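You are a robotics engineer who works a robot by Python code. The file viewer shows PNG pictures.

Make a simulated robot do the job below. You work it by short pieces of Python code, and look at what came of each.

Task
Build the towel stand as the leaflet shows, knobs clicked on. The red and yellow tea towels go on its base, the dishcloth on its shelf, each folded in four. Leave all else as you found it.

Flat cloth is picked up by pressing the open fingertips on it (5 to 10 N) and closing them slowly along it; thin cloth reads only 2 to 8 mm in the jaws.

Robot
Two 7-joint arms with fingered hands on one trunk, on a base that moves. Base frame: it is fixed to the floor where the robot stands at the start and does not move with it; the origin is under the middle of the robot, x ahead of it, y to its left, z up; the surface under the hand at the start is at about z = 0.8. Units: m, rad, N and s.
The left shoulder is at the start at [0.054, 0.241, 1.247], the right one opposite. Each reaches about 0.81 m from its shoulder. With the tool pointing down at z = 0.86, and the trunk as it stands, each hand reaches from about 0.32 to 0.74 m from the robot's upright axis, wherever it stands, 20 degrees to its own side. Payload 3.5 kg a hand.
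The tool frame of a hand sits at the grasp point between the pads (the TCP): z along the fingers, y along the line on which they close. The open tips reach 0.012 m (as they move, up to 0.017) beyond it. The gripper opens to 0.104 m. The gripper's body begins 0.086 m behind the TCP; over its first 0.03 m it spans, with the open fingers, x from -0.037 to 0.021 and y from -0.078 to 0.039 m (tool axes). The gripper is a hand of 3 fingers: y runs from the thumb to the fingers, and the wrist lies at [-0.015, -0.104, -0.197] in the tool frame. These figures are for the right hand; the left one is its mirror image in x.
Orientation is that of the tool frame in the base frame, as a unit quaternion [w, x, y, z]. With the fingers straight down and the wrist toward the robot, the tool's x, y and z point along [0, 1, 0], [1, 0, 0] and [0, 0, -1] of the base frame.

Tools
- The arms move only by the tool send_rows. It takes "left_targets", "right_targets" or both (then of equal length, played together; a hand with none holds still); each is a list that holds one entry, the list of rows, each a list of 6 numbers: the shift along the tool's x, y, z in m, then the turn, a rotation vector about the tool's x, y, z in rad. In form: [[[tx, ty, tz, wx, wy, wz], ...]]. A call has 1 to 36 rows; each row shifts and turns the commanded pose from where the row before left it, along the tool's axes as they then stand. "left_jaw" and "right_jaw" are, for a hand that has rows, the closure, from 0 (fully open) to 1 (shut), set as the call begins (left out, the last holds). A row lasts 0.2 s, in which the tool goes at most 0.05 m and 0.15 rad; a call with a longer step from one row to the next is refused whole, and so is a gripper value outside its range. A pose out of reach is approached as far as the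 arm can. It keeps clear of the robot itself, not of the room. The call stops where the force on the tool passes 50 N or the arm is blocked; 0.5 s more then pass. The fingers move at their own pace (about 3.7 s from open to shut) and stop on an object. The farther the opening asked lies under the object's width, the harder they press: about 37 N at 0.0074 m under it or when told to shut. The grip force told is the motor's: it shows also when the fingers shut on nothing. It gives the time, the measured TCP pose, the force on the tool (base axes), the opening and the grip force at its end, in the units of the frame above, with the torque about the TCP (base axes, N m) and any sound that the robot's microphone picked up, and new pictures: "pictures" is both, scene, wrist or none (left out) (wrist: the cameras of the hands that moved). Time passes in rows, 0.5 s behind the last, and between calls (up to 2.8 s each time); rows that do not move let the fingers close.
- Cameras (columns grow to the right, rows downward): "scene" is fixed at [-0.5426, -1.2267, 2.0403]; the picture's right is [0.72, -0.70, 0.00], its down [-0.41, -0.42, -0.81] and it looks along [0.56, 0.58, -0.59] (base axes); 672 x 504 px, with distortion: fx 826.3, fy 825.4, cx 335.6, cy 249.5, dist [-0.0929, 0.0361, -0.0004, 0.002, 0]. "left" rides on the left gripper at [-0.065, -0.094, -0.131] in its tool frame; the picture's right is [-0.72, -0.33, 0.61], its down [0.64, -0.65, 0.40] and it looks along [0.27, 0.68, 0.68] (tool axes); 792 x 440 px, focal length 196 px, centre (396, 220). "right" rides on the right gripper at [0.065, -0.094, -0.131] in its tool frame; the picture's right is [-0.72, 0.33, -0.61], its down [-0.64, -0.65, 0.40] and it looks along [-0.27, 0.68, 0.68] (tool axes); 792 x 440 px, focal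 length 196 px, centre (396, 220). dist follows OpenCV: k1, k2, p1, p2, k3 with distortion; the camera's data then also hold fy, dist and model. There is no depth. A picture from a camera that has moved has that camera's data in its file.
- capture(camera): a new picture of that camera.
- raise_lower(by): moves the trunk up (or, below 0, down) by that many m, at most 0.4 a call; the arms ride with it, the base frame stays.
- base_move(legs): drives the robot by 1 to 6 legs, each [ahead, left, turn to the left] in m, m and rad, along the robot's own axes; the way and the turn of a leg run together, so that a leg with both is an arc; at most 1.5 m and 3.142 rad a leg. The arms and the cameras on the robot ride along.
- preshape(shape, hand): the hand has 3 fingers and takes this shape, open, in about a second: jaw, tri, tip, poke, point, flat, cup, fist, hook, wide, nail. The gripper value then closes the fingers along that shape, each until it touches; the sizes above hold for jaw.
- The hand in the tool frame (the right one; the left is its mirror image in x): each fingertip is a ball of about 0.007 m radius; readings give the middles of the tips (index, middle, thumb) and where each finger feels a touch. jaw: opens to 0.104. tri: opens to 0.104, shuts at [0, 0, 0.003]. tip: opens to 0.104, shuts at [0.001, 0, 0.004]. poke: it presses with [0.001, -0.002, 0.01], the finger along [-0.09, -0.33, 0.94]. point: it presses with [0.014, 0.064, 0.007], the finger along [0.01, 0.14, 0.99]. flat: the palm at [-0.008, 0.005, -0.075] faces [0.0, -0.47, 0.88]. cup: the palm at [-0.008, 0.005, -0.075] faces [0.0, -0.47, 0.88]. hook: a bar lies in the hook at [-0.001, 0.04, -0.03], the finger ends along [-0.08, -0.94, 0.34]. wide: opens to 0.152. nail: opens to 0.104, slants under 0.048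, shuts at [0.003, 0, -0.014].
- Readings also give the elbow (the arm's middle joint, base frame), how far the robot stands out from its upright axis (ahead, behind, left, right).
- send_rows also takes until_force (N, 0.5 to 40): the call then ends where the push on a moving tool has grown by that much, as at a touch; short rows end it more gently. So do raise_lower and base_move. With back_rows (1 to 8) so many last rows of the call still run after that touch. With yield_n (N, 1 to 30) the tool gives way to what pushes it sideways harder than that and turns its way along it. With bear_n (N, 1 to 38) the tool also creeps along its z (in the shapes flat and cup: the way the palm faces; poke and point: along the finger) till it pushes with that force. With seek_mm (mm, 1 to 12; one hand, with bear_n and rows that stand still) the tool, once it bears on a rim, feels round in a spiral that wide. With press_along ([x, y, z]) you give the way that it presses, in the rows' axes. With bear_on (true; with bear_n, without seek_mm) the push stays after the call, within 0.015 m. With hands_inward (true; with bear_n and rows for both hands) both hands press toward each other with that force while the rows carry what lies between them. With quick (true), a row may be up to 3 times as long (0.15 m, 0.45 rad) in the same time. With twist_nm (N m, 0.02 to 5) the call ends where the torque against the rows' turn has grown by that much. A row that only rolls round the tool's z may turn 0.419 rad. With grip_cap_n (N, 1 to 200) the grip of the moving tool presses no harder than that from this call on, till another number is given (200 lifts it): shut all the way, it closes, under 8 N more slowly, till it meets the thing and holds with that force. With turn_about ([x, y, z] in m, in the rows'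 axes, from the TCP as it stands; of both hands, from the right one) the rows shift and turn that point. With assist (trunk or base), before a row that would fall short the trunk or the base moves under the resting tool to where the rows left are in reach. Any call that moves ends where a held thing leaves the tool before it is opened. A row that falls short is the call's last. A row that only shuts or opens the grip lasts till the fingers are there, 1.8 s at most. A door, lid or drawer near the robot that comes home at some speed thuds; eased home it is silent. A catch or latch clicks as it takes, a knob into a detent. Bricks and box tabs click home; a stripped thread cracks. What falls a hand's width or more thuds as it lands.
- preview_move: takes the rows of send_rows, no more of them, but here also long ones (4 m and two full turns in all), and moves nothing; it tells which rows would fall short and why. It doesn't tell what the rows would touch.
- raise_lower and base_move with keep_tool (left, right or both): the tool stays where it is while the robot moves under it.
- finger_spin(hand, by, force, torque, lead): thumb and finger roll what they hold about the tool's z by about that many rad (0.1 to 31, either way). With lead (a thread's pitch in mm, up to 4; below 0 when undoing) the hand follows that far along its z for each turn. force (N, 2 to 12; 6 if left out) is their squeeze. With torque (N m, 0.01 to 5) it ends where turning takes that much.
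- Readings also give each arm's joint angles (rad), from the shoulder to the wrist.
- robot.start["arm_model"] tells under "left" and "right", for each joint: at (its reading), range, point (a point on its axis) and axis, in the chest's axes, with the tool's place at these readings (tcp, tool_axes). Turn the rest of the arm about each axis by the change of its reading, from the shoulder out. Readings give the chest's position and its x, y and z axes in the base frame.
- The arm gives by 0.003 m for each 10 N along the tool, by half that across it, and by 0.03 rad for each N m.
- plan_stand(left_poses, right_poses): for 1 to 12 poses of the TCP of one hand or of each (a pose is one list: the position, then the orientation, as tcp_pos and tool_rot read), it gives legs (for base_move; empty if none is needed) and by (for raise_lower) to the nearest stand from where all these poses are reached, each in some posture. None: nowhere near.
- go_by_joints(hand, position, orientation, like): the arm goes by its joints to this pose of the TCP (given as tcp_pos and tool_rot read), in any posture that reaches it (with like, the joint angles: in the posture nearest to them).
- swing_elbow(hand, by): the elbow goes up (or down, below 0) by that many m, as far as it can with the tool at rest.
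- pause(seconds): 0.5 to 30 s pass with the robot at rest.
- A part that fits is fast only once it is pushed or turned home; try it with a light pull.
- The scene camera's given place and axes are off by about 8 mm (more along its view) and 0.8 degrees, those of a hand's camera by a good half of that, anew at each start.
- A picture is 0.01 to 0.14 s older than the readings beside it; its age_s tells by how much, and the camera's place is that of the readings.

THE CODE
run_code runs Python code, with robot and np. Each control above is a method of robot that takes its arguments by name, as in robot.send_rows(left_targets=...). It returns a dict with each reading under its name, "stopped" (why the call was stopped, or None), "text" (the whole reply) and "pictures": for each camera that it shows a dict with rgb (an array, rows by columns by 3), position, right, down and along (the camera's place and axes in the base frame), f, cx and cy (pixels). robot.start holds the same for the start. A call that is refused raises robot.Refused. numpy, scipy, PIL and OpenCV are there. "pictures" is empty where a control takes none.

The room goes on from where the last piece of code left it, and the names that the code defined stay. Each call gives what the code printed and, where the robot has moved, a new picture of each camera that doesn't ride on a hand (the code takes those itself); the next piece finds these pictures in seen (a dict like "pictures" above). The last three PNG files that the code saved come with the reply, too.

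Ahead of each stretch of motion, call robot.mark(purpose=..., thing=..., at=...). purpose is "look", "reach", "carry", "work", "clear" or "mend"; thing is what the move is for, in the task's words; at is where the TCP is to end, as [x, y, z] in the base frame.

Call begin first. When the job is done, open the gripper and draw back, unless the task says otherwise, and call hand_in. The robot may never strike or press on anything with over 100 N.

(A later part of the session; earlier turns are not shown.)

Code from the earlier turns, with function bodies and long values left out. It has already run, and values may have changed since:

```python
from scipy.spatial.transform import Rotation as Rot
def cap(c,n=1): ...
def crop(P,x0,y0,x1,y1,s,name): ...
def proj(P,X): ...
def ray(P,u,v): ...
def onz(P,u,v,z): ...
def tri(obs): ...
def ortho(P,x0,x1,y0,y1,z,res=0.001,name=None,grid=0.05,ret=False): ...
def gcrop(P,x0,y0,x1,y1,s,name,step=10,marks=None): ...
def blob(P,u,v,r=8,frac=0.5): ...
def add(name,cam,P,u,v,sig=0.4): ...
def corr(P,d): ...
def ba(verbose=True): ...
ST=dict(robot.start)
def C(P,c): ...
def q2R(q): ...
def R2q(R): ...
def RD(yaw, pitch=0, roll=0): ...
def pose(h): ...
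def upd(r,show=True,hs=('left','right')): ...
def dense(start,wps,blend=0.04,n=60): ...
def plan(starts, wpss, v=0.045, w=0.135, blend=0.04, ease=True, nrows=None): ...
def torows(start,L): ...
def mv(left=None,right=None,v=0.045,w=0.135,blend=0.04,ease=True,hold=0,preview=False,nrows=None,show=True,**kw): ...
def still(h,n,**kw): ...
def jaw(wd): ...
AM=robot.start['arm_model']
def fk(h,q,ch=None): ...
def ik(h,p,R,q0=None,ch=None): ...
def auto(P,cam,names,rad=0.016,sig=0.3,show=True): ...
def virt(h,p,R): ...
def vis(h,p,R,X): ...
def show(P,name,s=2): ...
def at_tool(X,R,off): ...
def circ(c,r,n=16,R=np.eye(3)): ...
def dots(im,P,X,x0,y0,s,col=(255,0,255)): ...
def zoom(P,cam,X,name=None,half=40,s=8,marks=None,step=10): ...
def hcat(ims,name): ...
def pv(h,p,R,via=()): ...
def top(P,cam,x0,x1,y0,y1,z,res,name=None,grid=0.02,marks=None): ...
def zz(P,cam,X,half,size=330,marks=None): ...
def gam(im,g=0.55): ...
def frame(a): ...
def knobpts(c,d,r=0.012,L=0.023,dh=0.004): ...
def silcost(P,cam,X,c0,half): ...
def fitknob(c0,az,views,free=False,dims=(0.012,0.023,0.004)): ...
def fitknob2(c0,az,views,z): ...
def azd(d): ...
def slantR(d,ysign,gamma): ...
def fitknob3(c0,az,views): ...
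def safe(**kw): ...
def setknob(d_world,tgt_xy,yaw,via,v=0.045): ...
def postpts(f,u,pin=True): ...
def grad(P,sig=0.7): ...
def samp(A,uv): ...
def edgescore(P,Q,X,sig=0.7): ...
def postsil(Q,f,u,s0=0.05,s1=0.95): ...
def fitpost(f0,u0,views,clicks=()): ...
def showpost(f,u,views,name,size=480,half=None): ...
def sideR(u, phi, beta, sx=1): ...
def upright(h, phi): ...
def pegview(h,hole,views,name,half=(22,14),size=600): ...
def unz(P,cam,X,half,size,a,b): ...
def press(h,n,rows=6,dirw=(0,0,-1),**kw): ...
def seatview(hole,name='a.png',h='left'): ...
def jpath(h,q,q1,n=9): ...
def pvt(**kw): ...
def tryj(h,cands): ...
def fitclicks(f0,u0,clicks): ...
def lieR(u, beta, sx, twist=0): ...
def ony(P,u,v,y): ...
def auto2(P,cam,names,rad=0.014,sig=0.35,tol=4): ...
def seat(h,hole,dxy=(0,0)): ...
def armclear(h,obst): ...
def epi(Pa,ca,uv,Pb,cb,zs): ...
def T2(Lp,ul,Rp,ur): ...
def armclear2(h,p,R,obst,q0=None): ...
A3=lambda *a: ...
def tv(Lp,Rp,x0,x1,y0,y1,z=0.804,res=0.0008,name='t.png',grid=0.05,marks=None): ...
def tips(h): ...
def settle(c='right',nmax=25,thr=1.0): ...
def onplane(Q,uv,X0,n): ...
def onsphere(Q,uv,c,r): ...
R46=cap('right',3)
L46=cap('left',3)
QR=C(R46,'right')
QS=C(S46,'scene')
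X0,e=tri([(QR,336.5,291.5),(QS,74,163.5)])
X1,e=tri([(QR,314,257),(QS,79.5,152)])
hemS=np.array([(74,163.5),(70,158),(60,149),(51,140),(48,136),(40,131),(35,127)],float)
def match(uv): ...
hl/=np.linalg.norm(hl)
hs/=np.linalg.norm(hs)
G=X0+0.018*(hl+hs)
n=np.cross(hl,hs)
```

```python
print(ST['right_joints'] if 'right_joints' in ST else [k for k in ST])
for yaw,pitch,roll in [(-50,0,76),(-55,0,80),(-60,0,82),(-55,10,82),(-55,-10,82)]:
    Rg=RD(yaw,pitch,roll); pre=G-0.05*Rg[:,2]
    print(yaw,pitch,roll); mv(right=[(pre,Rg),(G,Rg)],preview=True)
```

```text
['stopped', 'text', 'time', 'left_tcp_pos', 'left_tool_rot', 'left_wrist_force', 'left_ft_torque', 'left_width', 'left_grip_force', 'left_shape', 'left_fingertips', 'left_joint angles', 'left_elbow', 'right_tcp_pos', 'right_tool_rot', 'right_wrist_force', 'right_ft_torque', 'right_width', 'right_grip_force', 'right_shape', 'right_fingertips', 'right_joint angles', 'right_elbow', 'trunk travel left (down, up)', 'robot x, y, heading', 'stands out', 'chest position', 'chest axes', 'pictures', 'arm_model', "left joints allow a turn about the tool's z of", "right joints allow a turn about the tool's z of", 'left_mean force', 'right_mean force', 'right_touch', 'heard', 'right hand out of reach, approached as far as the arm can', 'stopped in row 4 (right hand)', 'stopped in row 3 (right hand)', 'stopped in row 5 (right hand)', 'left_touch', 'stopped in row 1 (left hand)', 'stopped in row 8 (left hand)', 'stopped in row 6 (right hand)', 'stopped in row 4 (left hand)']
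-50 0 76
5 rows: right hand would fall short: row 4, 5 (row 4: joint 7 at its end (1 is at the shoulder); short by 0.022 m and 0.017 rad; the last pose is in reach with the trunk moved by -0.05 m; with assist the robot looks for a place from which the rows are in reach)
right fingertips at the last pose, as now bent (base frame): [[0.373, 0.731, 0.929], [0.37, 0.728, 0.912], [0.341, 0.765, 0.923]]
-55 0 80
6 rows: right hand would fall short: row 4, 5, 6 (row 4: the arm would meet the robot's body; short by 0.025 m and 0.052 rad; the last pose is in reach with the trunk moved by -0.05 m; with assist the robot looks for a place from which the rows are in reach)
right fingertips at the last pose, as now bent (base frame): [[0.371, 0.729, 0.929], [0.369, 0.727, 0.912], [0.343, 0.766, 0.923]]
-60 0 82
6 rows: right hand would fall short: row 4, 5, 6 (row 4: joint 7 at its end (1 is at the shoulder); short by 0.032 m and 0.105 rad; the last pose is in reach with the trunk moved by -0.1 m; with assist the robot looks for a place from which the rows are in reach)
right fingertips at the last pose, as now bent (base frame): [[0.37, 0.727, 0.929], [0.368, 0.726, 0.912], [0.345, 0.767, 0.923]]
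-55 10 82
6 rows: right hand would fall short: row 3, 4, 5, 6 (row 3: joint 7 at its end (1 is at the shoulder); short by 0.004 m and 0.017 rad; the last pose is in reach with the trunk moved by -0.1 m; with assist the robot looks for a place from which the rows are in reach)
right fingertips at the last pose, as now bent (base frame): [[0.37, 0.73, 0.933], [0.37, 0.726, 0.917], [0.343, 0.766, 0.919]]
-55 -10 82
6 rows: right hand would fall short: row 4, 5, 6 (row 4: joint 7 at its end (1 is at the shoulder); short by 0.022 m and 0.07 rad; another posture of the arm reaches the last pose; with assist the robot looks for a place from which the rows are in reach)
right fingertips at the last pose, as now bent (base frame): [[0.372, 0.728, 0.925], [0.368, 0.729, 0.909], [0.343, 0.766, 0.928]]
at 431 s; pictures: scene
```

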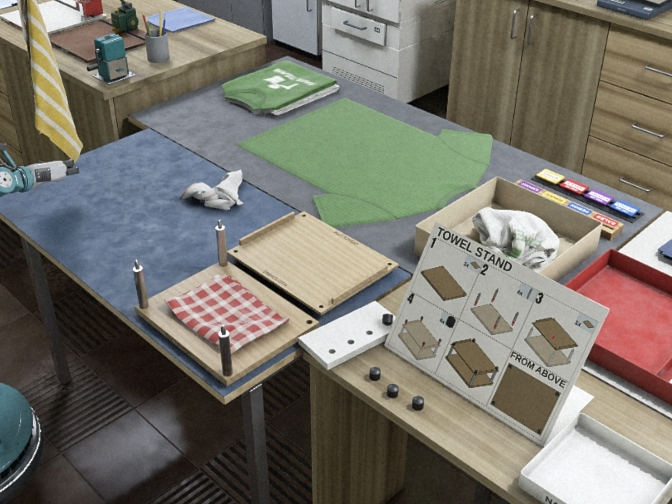

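```python
print(ST['left_joint angles'],ST['right_joint angles'],ST['trunk travel left (down, up)'])
print([ (np.round(j['range'],2)).tolist() for j in robot.start['arm_model']['right']['joints']] if 'joints' in robot.start['arm_model']['right'] else robot.start['arm_model']['right'].keys())
pl,Rl=pose('left')
ax=np.cross(Rl[:,2],[0,0,1.]); ax/=np.linalg.norm(ax)
for ang,dp in [(15,(-0.03,-0.03,0.05)),(20,(-0.02,-0.04,0.07)),(25,(-0.02,-0.05,0.09)),(0,(-0.07,-0.03,0.04))]:
    Rn=Rot.from_rotvec(ax*np.radians(ang)).as_matrix()@Rl; pn=pl+np.array(dp)
    Rg=RD(-55,0,82); Gn=G+np.array(dp)
    print(ang,dp); mv(left=[(pn,Rn),(pn,Rn)],right=[(Gn-0.05*Rg[:,2],Rg),(Gn,Rg)],preview=True)
```

```text
[2.496, -0.332, -2.363, 0.716, 1.827, -2.012, 2.445] [-0.077, 0.035, -0.459, 1.82, -0.572, -0.499, 1.906] [-0.423, 0.331]
dict_keys(['at', 'range', 'point', 'axis', 'slides', 'tcp', 'tool_axes'])
15 (-0.03, -0.03, 0.05)
6 rows: right hand would fall short: row 5, 6 (row 5: the arm would meet the robot's body; short by 0.012 m and 0.017 rad; another posture of the arm reaches the last pose; with assist the robot looks for a place from which the rows are in reach)
left fingertips at the last pose, as now bent (base frame): [[0.285, 0.76, 1.521], [0.273, 0.754, 1.509], [0.283, 0.747, 1.516]]
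right fingertips at the last pose, as now bent (base frame): [[0.341, 0.699, 0.979], [0.339, 0.697, 0.963], [0.313, 0.736, 0.973]]
20 (-0.02, -0.04, 0.07)
6 rows: left hand would fall short: row 3, 4 (row 3: joint 2, 6 at its end (1 is at the shoulder); short by 0.007 m and 0.017 rad; the last pose is in reach with the trunk moved by 0.1 m; with assist the robot looks for a place from which the rows are in reach)
left fingertips at the last pose, as now bent (base frame): [[0.295, 0.75, 1.542], [0.284, 0.744, 1.529], [0.293, 0.738, 1.536]]
right fingertips at the last pose, as now bent (base frame): [[0.351, 0.689, 0.999], [0.349, 0.688, 0.983], [0.323, 0.726, 0.993]]
25 (-0.02, -0.05, 0.09)
6 rows: left hand would fall short: row 3, 4 (row 3: joint 2, 6 at its end (1 is at the shoulder); short by 0.022 m and 0.087 rad; no clear posture reaches the last pose from here; it does with the base 0.0 m ahead and -0.1 to the left; it does with the tool turned by [-0.14, 0.017, -0.227] rad about the base axes; with assist the robot looks for a place from which the rows are in reach)
left fingertips at the last pose, as now bent (base frame): [[0.294, 0.739, 1.563], [0.285, 0.734, 1.548], [0.293, 0.728, 1.556]]
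right fingertips at the last pose, as now bent (base frame): [[0.351, 0.679, 1.019], [0.349, 0.678, 1.002], [0.323, 0.716, 1.013]]
0 (-0.07, -0.03, 0.04)
6 rows: left hand would fall short: row 5 (row 5: joint 2, 6 at its end (1 is at the shoulder); short by 0.008 m and 0.0 rad; the last pose is in reach with the trunk moved by 0.05 m; with assist the robot looks for a place from which the rows are in reach)
right hand would fall short: row 5, 6 (row 5: joint 7 at its end (1 is at the shoulder); short by 0.016 m and 0.017 rad; another posture of the arm reaches the last pose; with assist the robot looks for a place from which the rows are in reach)
left fingertips at the last pose, as now bent (base frame): [[0.246, 0.76, 1.509], [0.232, 0.753, 1.5], [0.243, 0.747, 1.506]]
right fingertips at the last pose, as now bent (base frame): [[0.301, 0.699, 0.969], [0.299, 0.697, 0.952], [0.273, 0.736, 0.963]]
at 431 s; pictures: scene
```

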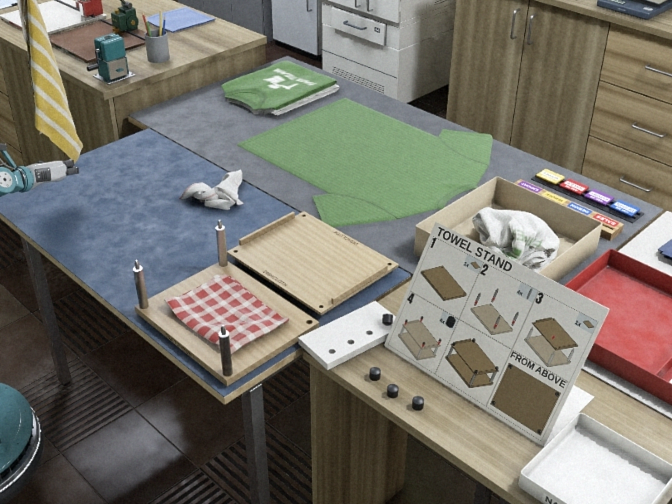

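```python
def Rz(a): return Rot.from_rotvec([0,0,np.radians(a)]).as_matrix()
import io,contextlib
def pv(**kw):
    f=io.StringIO()
    with contextlib.redirect_stdout(f): r=mv(preview=True,**kw)
    t=r['text']; return 'OK' if 'every row is in reach' in t else ' | '.join(l[:170] for l in t.split('\n') if 'fall short' in l)
for a,b,pn in [(15,10,(0.31,0.70,1.51)),(20,15,(0.32,0.68,1.53)),(30,15,(0.33,0.65,1.53)),(30,10,(0.33,0.68,1.52)),(40,15,(0.34,0.62,1.53))]:
    pn=np.array(pn); Rn=Rz(-a)@Rot.from_rotvec(ax*np.radians(b)).as_matrix()@Rl
    Gn=pn+Rz(-a)@(G-pl); Rg=RD(-57-a,0,86)
    print(a,b,pn,np.round(Gn,3),pv(left=[(pn,Rn),(pn,Rn)],right=[(Gn-0.07*Rg[:,2],Rg),(Gn,Rg)]))
```

```text
15 10 [0.31 0.7  1.51] [0.344 0.655 0.967] right hand would fall short: row 5, 6, 7, 8 (row 5: joint 7 at its end (1 is at the shoulder); short by 0.003 m and 0.087 rad; another posture of the arm reaches the last
20 15 [0.32 0.68 1.53] [0.35  0.632 0.987] right hand would fall short: row 6, 7, 8, 9 (row 6: joint 7 at its end (1 is at the shoulder); short by 0.004 m and 0.052 rad; another posture of the arm reaches the last
30 15 [0.33 0.65 1.53] [0.351 0.597 0.987] right hand would fall short: row 7, 8, 9, 10 (row 7: the arm would meet the robot's body; short by 0.008 m and 0.122 rad; another posture of the arm reaches the last pose
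30 10 [0.33 0.68 1.52] [0.351 0.627 0.977] right hand would fall short: row 6, 7, 8, 9, 10 (row 6: joint 7 at its end (1 is at the shoulder); short by 0.002 m and 0.052 rad; another posture of the arm reaches the 
40 15 [0.34 0.62 1.53] [0.352 0.564 0.987] right hand would fall short: row 7, 8, 9, 10, 11 (row 7: joint 7 at its end (1 is at the shoulder); short by 0.005 m and 0.07 rad; another posture of the arm reaches the
at 431 s; pictures: scene
```

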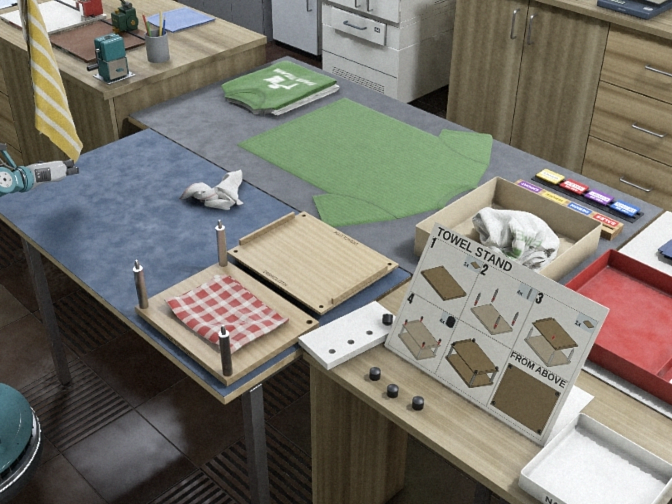

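```python
print(np.round(AM['right']['range'],2).tolist()); print(np.round(AM['right']['axis'],2).tolist()); print(np.round(AM['right']['point'],3).tolist(), AM['right']['at'])
for a,b,pn in [(0,12,(0.29,0.74,1.51)),(10,12,(0.32,0.70,1.52)),(15,15,(0.33,0.68,1.53)),(20,15,(0.35,0.66,1.53))]:
    pn=np.array(pn); Rn=Rz(-a)@Rot.from_rotvec(ax*np.radians(b)).as_matrix()@Rl
    Gn=pn+Rz(-a)@(G-pl)
    for dy,roll in [(-50,78),(-45,84),(-55,74)]:
        Rg=RD(dy-a,0,roll)
        print(a,b,pn,np.round(Gn,3),dy,roll,pv(left=[(pn,Rn),(pn,Rn)],right=[(Gn-0.07*Rg[:,2],Rg),(Gn,Rg)])[:130])
```

```text
[[-1.15, 2.97], [-0.4, 2.57], [-2.57, 2.57], [0.03, 2.51], [-2.86, 2.86], [-2.01, 2.01], [-3.0, 3.0]]
[[0.0, -1.0, 0.0], [-0.98, 0.0, -0.19], [0.16, -0.52, -0.84], [-0.11, -0.85, 0.51], [0.45, 0.41, 0.79], [0.32, -0.9, 0.29], [0.68, 0.0, -0.74]]
[[0.02, -0.174, 0.0], [0.02, -0.24, 0.0], [0.035, -0.288, -0.076], [0.097, -0.398, -0.247], [0.162, -0.37, -0.186], [0.248, -0.292, -0.037], [0.285, -0.292, -0.078]] [0.18972, 0.54926, 0.01204, 2.50612, 0.48991, -1.8504, 0.44488]
0 12 [0.29 0.74 1.51] [0.335 0.705 0.967] -50 78 left hand would fall short: row 3 (row 3: joint 2, 6 at its end (1 is at the shoulder); short by 0.02 m and 0.052 rad; the last po
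0 12 [0.29 0.74 1.51] [0.335 0.705 0.967] -45 84 left hand would fall short: row 3, 4 (row 3: joint 2, 6 at its end (1 is at the shoulder); short by 0.012 m and 0.035 rad; the las
0 12 [0.29 0.74 1.51] [0.335 0.705 0.967] -55 74 left hand would fall short: row 3, 5 (row 3: joint 2, 6 at its end (1 is at the shoulder); short by 0.012 m and 0.035 rad; the las
10 12 [0.32 0.7  1.52] [0.358 0.658 0.977] -50 78 left hand would fall short: row 3, 4 (row 3: joint 2, 6 at its end (1 is at the shoulder); short by 0.031 m and 0.087 rad; the las
10 12 [0.32 0.7  1.52] [0.358 0.658 0.977] -45 84 left hand would fall short: row 3, 4 (row 3: joint 2, 6 at its end (1 is at the shoulder); short by 0.031 m and 0.087 rad; the las
10 12 [0.32 0.7  1.52] [0.358 0.658 0.977] -55 74 left hand would fall short: row 3, 4, 6 (row 3: joint 2, 6 at its end (1 is at the shoulder); short by 0.011 m and 0.017 rad; the 
15 15 [0.33 0.68 1.53] [0.364 0.635 0.987] -50 78 left hand would fall short: row 3, 4, 5 (row 3: joint 2, 6 at its end (1 is at the shoulder); short by 0.016 m and 0.035 rad; the 
15 15 [0.33 0.68 1.53] [0.364 0.635 0.987] -45 84 left hand would fall short: row 3, 4, 5 (row 3: joint 2, 6 at its end (1 is at the shoulder); short by 0.017 m and 0.052 rad; the 
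15 15 [0.33 0.68 1.53] [0.364 0.635 0.987] -55 74 left hand would fall short: row 4, 5, 6 (row 4: joint 2, 6 at its end (1 is at the shoulder); short by 0.027 m and 0.07 rad; the l
20 15 [0.35 0.66 1.53] [0.38  0.612 0.987] -50 78 left hand would fall short: row 3, 4, 5, 6 (row 3: joint 2, 6 at its end (1 is at the shoulder); short by 0.015 m and 0.035 rad; t
20 15 [0.35 0.66 1.53] [0.38  0.612 0.987] -45 84 left hand would fall short: row 3, 4, 5 (row 3: joint 2, 6 at its end (1 is at the shoulder); short by 0.029 m and 0.087 rad; the 
20 15 [0.35 0.66 1.53] [0.38  0.612 0.987] -55 74 left hand would fall short: row 3, 4, 5, 6 (row 3: joint 2, 6 at its end (1 is at the shoulder); short by 0.012 m and 0.035 rad; t
at 431 s; pictures: scene
```

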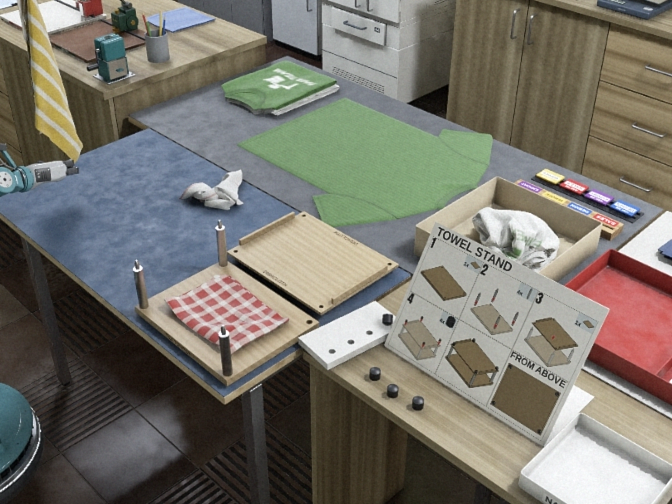

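```python
for yaw,pitch,roll in [(-40,0,76),(-40,0,82),(-35,0,82),(-35,0,88),(-30,0,88),(-38,10,84),(-35,-8,84)]:
    Rg=RD(yaw,pitch,roll); dsh=np.array([np.cos(np.radians(35)),np.sin(np.radians(35)),-0.15]); pre=G-0.05*dsh
    q,e,ea,pts=ik('right',G,Rg)
    print(yaw,pitch,roll,np.round(q,2),round(e,4),pv(right=[(pre,Rg),(G,Rg)])[:150])
```

```text
-40 0 76 [ 0.31 -0.24 -0.48  1.02 -1.57 -0.32  2.97] 0.0069 right hand would fall short: row 4, 5 (row 4: joint 7 at its end (1 is at the shoulder); short by 0.012 m and 0.0 rad; another posture of the arm reac
-40 0 82 [ 0.27 -0.24 -0.44  1.09 -1.57 -0.27  2.97] 0.02 right hand would fall short: row 3, 4, 5 (row 3: joint 7 at its end (1 is at the shoulder); short by 0.015 m and 0.035 rad; another posture of the arm
-35 0 82 [ 0.34 -0.37 -0.11  0.82 -0.2   0.28  1.34] 0.0 right hand would fall short: row 3, 4, 5 (row 3: joint 7 at its end (1 is at the shoulder); short by 0.011 m and 0.017 rad; another posture of the arm
-35 0 88 [ 0.41 -0.37 -0.06  0.62 -0.22  0.49  1.42] 0.0 right hand would fall short: row 3, 4, 5, 6 (row 3: joint 7 at its end (1 is at the shoulder); short by 0.009 m and 0.035 rad; another posture of the 
-30 0 88 [ 0.43 -0.32 -0.11  0.62 -0.36  0.48  1.61] 0.0 right hand would fall short: row 3, 4, 5, 6 (row 3: the arm would meet the robot's body; short by 0.006 m and 0.017 rad; another posture of the arm re
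-38 10 84 [ 0.3  -0.14 -0.59  1.14 -1.57 -0.34  2.97] 0.0335 right hand would fall short: row 3, 4, 5, 6 (row 3: joint 7 at its end (1 is at the shoulder); short by 0.012 m and 0.035 rad; another posture of the 
-35 -8 84 [ 0.32 -0.37 -0.11  0.87 -0.27  0.19  1.55] 0.0 right hand would fall short: row 4, 5 (row 4: joint 7 at its end (1 is at the shoulder); short by 0.036 m and 0.035 rad; another posture of the arm re
at 431 s; pictures: scene
```

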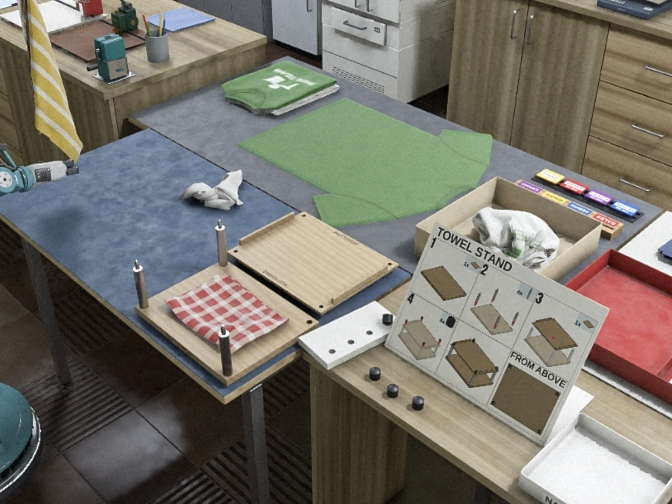

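```python
qn=np.array(ST['right_joint angles'])
for yaw,roll in [(-42,80),(-48,80),(-42,72)]:
    Rg=RD(yaw,0,roll); dsh=np.array([np.cos(np.radians(38)),np.sin(np.radians(38)),-0.15]); pre=G-0.04*dsh
    q1,e1,_,p1=ik('right',pre,Rg,[0.2,-0.15,-0.3,1.1,-0.4,0.3,1.6]); q2,e2,_,p2=ik('right',G,Rg,q1)
    print(yaw,roll,np.round(q1,2),round(e1,4),np.round(q2,2),round(e2,4),'elbow',np.round(p2[3],3),'wrist',np.round(p2[5],3))
    print(np.round([fk('right',qn+(q1-qn)*t)[0] for t in np.linspace(0,1,5)],3).tolist())
```

```text
-42 80 [ 0.13 -0.37 -0.18  1.12  0.43  0.2   0.7 ] 0.0 [ 0.32 -0.37 -0.24  0.83  0.59  0.34  0.64] 0.0 elbow [-0.078  0.552  1.067] wrist [0.145 0.669 0.943]
[[0.26, 0.64, 0.969], [0.274, 0.674, 0.951], [0.291, 0.699, 0.944], [0.308, 0.714, 0.941], [0.322, 0.721, 0.929]]
-48 80 [ 0.14 -0.37 -0.27  1.08  0.85  0.36  0.34] 0.0 [ 0.35 -0.37 -0.36  0.76  0.92  0.51  0.43] 0.0 elbow [-0.071  0.555  1.071] wrist [0.138 0.691 0.943]
[[0.26, 0.64, 0.969], [0.268, 0.692, 0.955], [0.284, 0.722, 0.959], [0.306, 0.728, 0.957], [0.322, 0.721, 0.929]]
-42 72 [ 0.11 -0.37 -0.23  1.24 -1.46 -0.17  2.52] 0.0 [ 0.3  -0.32 -0.38  0.98 -1.66 -0.32  2.92] 0.0 elbow [-0.082  0.541  1.06 ] wrist [0.148 0.672 0.97 ]
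[[0.26, 0.64, 0.969], [0.288, 0.639, 0.962], [0.308, 0.652, 0.952], [0.32, 0.679, 0.941], [0.322, 0.721, 0.929]]
at 431 s; pictures: none, as the robot has not moved
```

```python
for yaw,pitch,roll in [(-42,0,72),(-42,0,70),(-42,10,72),(-45,10,72),(-45,15,74),(-40,20,76),(-48,0,68)]:
    Rg=RD(yaw,pitch,roll); pre=G-0.04*dsh
    q,e,ea,pts=ik('right',G,Rg)
    print(yaw,pitch,roll,np.round(q,2),round(e,4),pv(right=[(pre,Rg),(G,Rg)],v=0.025)[:150])
```

```text
-42 0 72 [ 0.4  -0.17 -0.71  0.98 -1.34 -0.51  2.95] 0.0 OK
-42 0 70 [ 0.37 -0.2  -0.64  1.01 -1.3  -0.48  2.81] 0.0 OK
-42 10 72 [ 0.37 -0.19 -0.68  0.97 -1.57 -0.53  2.97] 0.0076 right hand would fall short: row 7, 8 (row 7: joint 7 at its end (1 is at the shoulder); short by 0.015 m and 0.0 rad; another posture of the arm reac
-45 10 72 [ 0.37 -0.21 -0.68  0.95 -1.57 -0.6   2.97] 0.0081 right hand would fall short: row 7, 8 (row 7: joint 7 at its end (1 is at the shoulder); short by 0.017 m and 0.0 rad; the last pose is in reach with 
-45 15 74 [ 0.38 -0.17 -0.76  0.98 -1.57 -0.65  2.97] 0.0164 right hand would fall short: row 6, 7, 8 (row 6: joint 7 at its end (1 is at the shoulder); short by 0.02 m and 0.035 rad; the last pose is in reach w
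-40 20 76 [ 0.4  -0.09 -0.83  1.04 -1.57 -0.61  2.97] 0.0245 right hand would fall short: row 5, 6, 7, 8 (row 5: joint 7 at its end (1 is at the shoulder); short by 0.018 m and 0.052 rad; another posture of the 
-48 0 68 [ 0.39 -0.24 -0.67  0.98 -1.28 -0.64  2.8 ] 0.0 OK
at 431 s; pictures: scene
```

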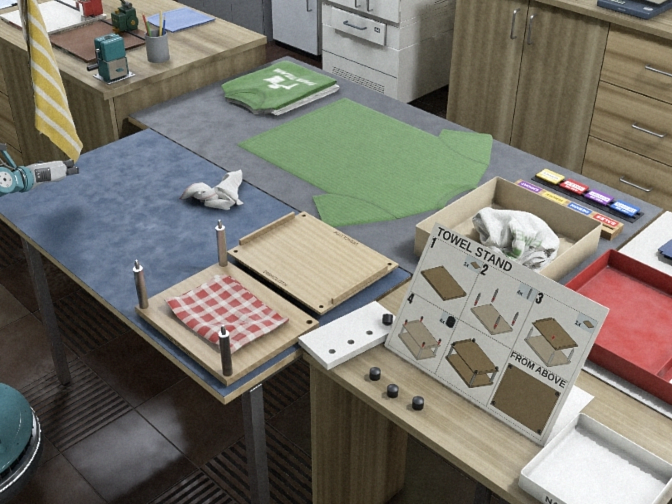

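```python
Rg=RD(-43,-3,72); dsh=np.array([np.cos(np.radians(27)),np.sin(np.radians(27)),-0.05]); pre=G-0.045*dsh
print(pv(right=[(A3(0.285,0.70,0.935),Rg),(pre,Rg),(G,Rg)],v=0.025))
robot.mark(purpose='reach',thing='yellow tea towel, lowest corner',at=G.tolist())
r=safe(right=[(A3(0.285,0.70,0.935),Rg),(pre,Rg)],v=0.03,blend=0.02,right_jaw=jaw(0.04))
settle('right'); R47=cap('right',2); S47=cap('scene',2)
QR=C(R47,'right'); print(proj(QR,X0)[0],proj(QR,G)[0])
gcrop(R47,260,160,460,340,5,'a.png',marks=[proj(QR,X0)[0][0],proj(QR,G)[0][0]]); gcrop(S47,20,100,110,190,10,'b.png')
```

```text
OK
t 433.7 stopped: None
  right [0.3138 0.7245 0.9257] yaw -42.9 z [ 0.64  0.71 -0.31] F [0.9, 2.0, 1.2] w 0.0389 g 0.1
  | right joints allow a turn about the tool's z of: [0.873, -0.175]
settled after 1 t None 0
[[382.76298446 265.91283606]] [[367.80683722 249.39354164]]
at 434 s; pictures: scene, a.png, b.png
```

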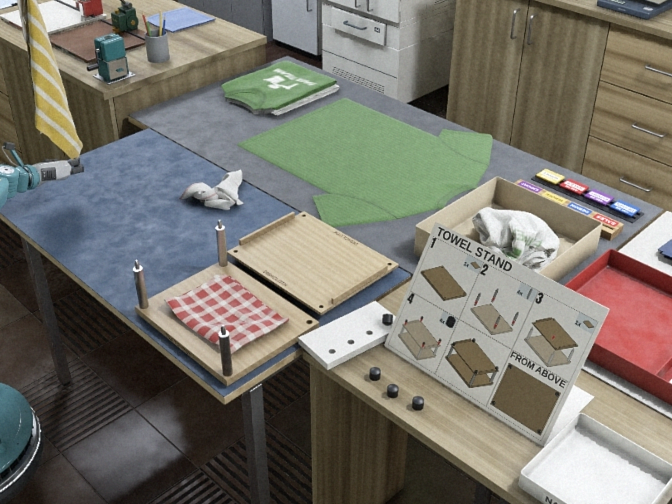

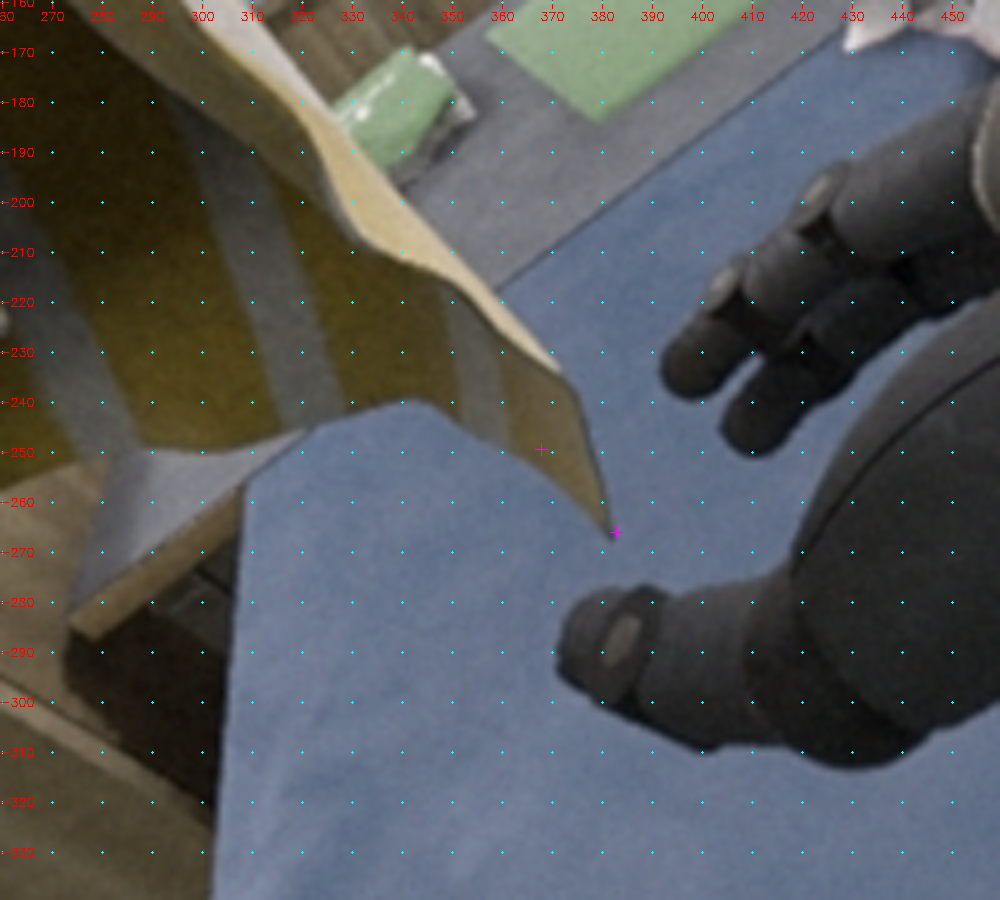

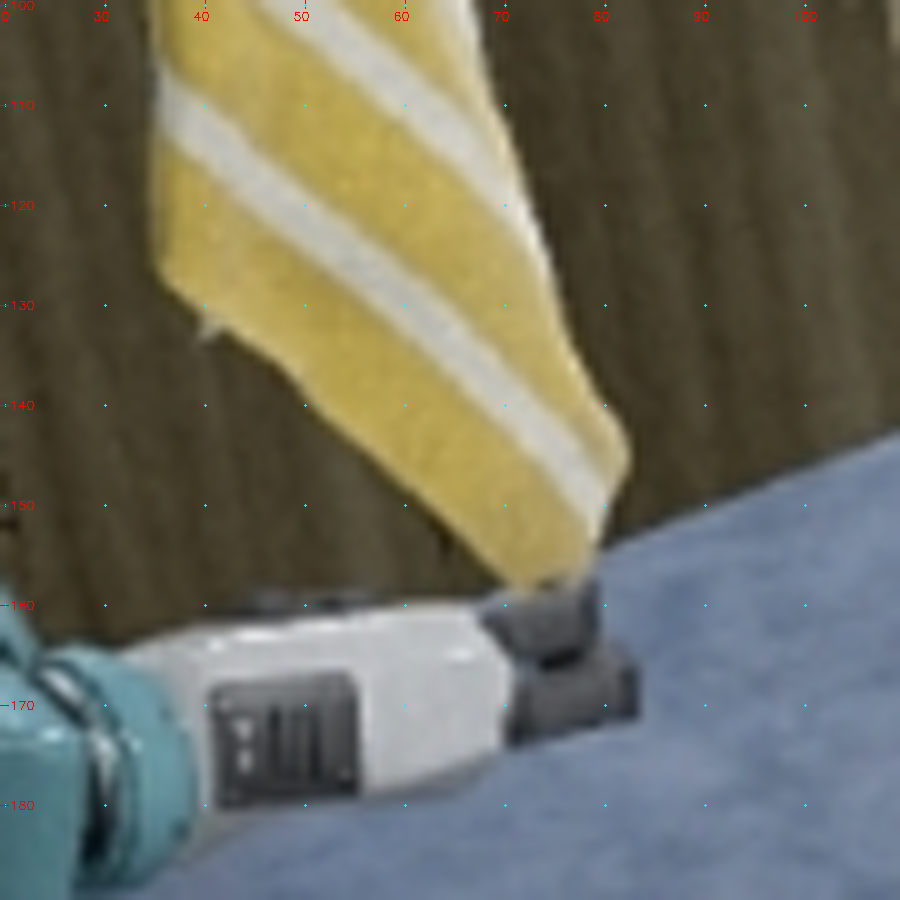

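```python
QR6=C(R46,'right')
A,e=tri([(QR,356,248.5),(QS,79.5,152)]); print(A,e)
B,e=tri([(QR,374,237),(QR6,325,279)]); print(B,e)
T0,e=tri([(QR,382.5,267.5),(QR6,336.5,292),(QS,74,163.5)]); print(T0,e)
hs=(A-T0)/np.linalg.norm(A-T0); hl=(B-T0)/np.linalg.norm(B-T0); print(hs,hl,np.degrees(np.arccos(hs@hl)))
G2=T0+0.018*(hs+hl); print(G2)
Gt=G2-0.003*Rg[:,2]+0.002*Rg[:,0]; print(Gt,pv(right=[(Gt,Rg)],v=0.02))
```

```text
[0.37864386 0.75932558 0.91786717] [array([0.6, 0.4]), array([ 0. , -0.3])]
[0.31976747 0.72775656 0.94918099] [array([0.8, 0.7]), array([-0.6, -0.5])]
[0.34960461 0.7458001  0.8971979 ] [array([-0.1, -0.5]), array([0.4, 0.9]), array([ 0.1, -0.3])]
[0.76170631 0.35477653 0.54215967] [-0.47667384 -0.28826095  0.83047437] 90.86542739095796
[0.35473519 0.74699738 0.92190532]
[0.35331912 0.74526172 0.9247306 ] OK
at 434 s; pictures: scene
```

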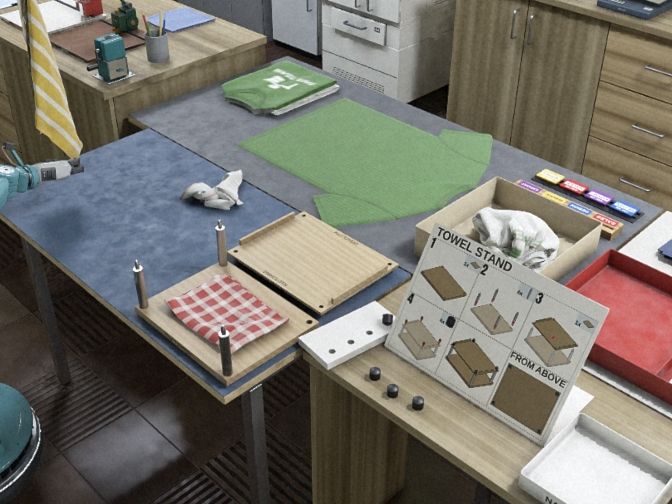

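```python
robot.mark(purpose='reach',thing='yellow tea towel, lowest corner',at=Gt.tolist())
r=mv(right=[(Gt,Rg)],v=0.02)
r=still('right',2,right_jaw=1.0,grip_cap_n=25)
print(ST['right_fingertips'],ST.get('right_touch'))
settle('right'); R48=cap('right',2); gcrop(R48,300,180,460,320,6,'a.png')
```

```text
t 435.0 stopped: None
  right [0.353  0.7449 0.9245] yaw -42.9 z [ 0.64  0.71 -0.31] F [0.5, 2.4, 1.6] w 0.0389 g 0.1
  | right joints allow a turn about the tool's z of: [2.793, 0.0]
t 437.4 stopped: None
  right [0.3534 0.7447 0.9249] yaw -42.8 z [ 0.63  0.71 -0.31] F [0.3, 2.4, 1.6] w 0.0 g 25.2
  | left_mean force: [1.14, -0.16, 0.14] | right_mean force: [0.29, 2.49, 1.49] | right joints allow a turn about the tool's z of: [2.793, 0.0]
[[0.0056, 0.004, 0.0042], [-0.0111, 0.0, 0.0039], [0.0012, -0.0069, 0.0042]] [[0.0107, 0.0345, 0.0118], None, None]
settled after 1 t None 0
at 438 s; pictures: scene, a.png
```

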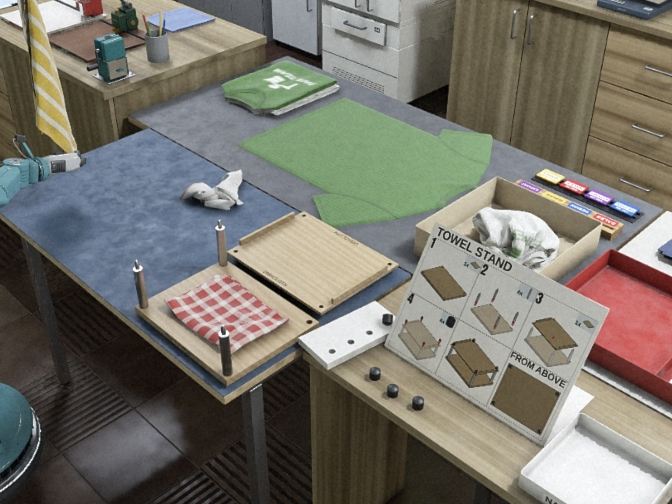

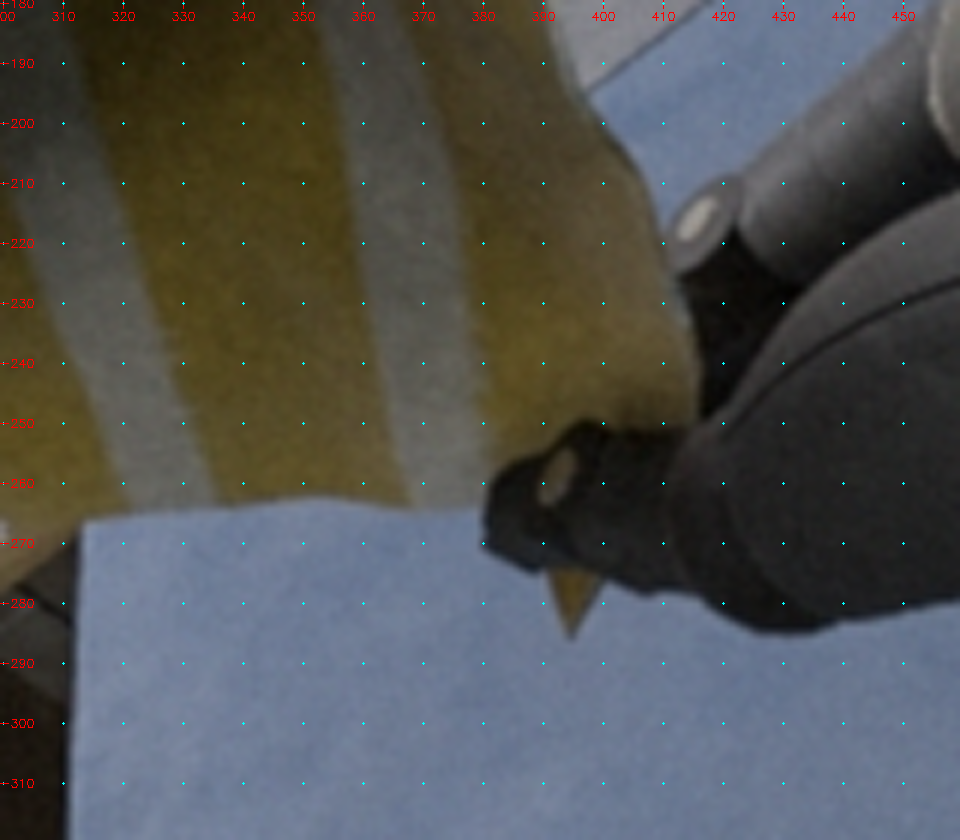

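```python
WR=[(A3(0.34,0.64,1.02),RD(-35,0,50)),(A3(0.35,0.52,1.22),RD(-18,25,5)),(A3(0.35,0.58,1.40),RD(-15,40,-32))]
WL=[(A3(0.32,0.85,1.42),Rz(-25)@Rl),(A3(0.37,0.95,1.24),RD(45,25,-5)),(A3(0.40,0.78,0.95),RD(35,0,-40))]
for (a,_),(b,_) in zip(WL,WR): print(np.linalg.norm(a-b))
print(pv(left=WL,right=WR))
for (p,R) in WR: print(np.round(p+R@[-0.015,-0.104,-0.197],3), np.round(R@[0.95,0,-0.3],2))
```

```text
0.4522167621838004
0.4309292285283048
0.4949747468305833
OK
[0.163 0.568 1.135] [0.22 0.31 0.92]
[0.172 0.544 1.353] [0.13 0.93 0.35]
[0.188 0.718 1.467] [ 0.4   0.89 -0.19]
at 438 s; pictures: scene
```

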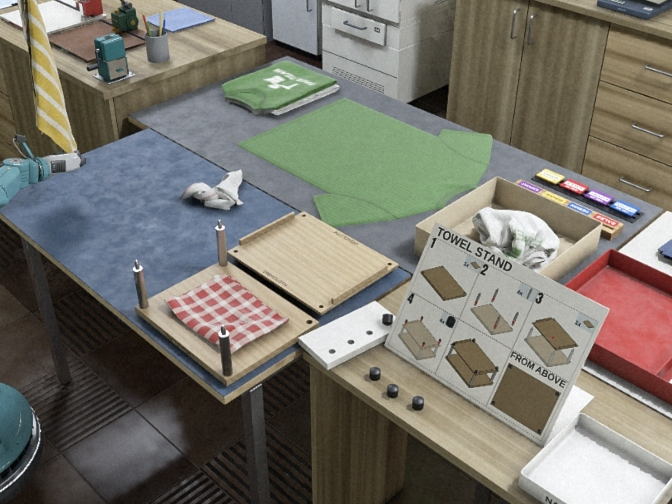

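```python
WR=[(A3(0.34,0.62,1.00),RD(-35,0,50)),(A3(0.35,0.47,1.22),RD(-18,25,5)),(A3(0.35,0.58,1.40),RD(-15,40,-32))]
WL=[(A3(0.32,0.87,1.43),Rz(-25)@Rl),(A3(0.37,0.975,1.24),RD(45,25,-5)),(A3(0.41,0.78,0.95),RD(35,0,-40))]
robot.mark(purpose='work',thing='yellow tea towel',at=WR[-1][0].tolist())
r=safe(left=WL,right=WR,v=0.04)
settle('left'); L49=cap('left',2); R49=cap('right',2); S49=cap('scene',2)
show(L49,'a.png',2); show(R49,'b.png',2); gcrop(S49,0,0,200,240,4,'c.png',20)
```

```text
t 442.4 stopped: None
  left [0.4076 0.7785 0.9497] yaw 34.9 z [ 0.37 -0.53 -0.77] F [-1.9, 0.9, -1.5] w 0.0 g 25.1
  right [0.3493 0.5808 1.4008] yaw -15.0 z [ 0.39 -0.66 -0.65] F [-1.6, -0.6, 0.7] w 0.0 g 25.5
  | left joints allow a turn about the tool's z of: [0.698, -1.571] | right joints allow a turn about the tool's z of: [0.698, -2.094]
settled after 10 t None 0
at 446 s; pictures: scene, a.png, b.png, c.png
```

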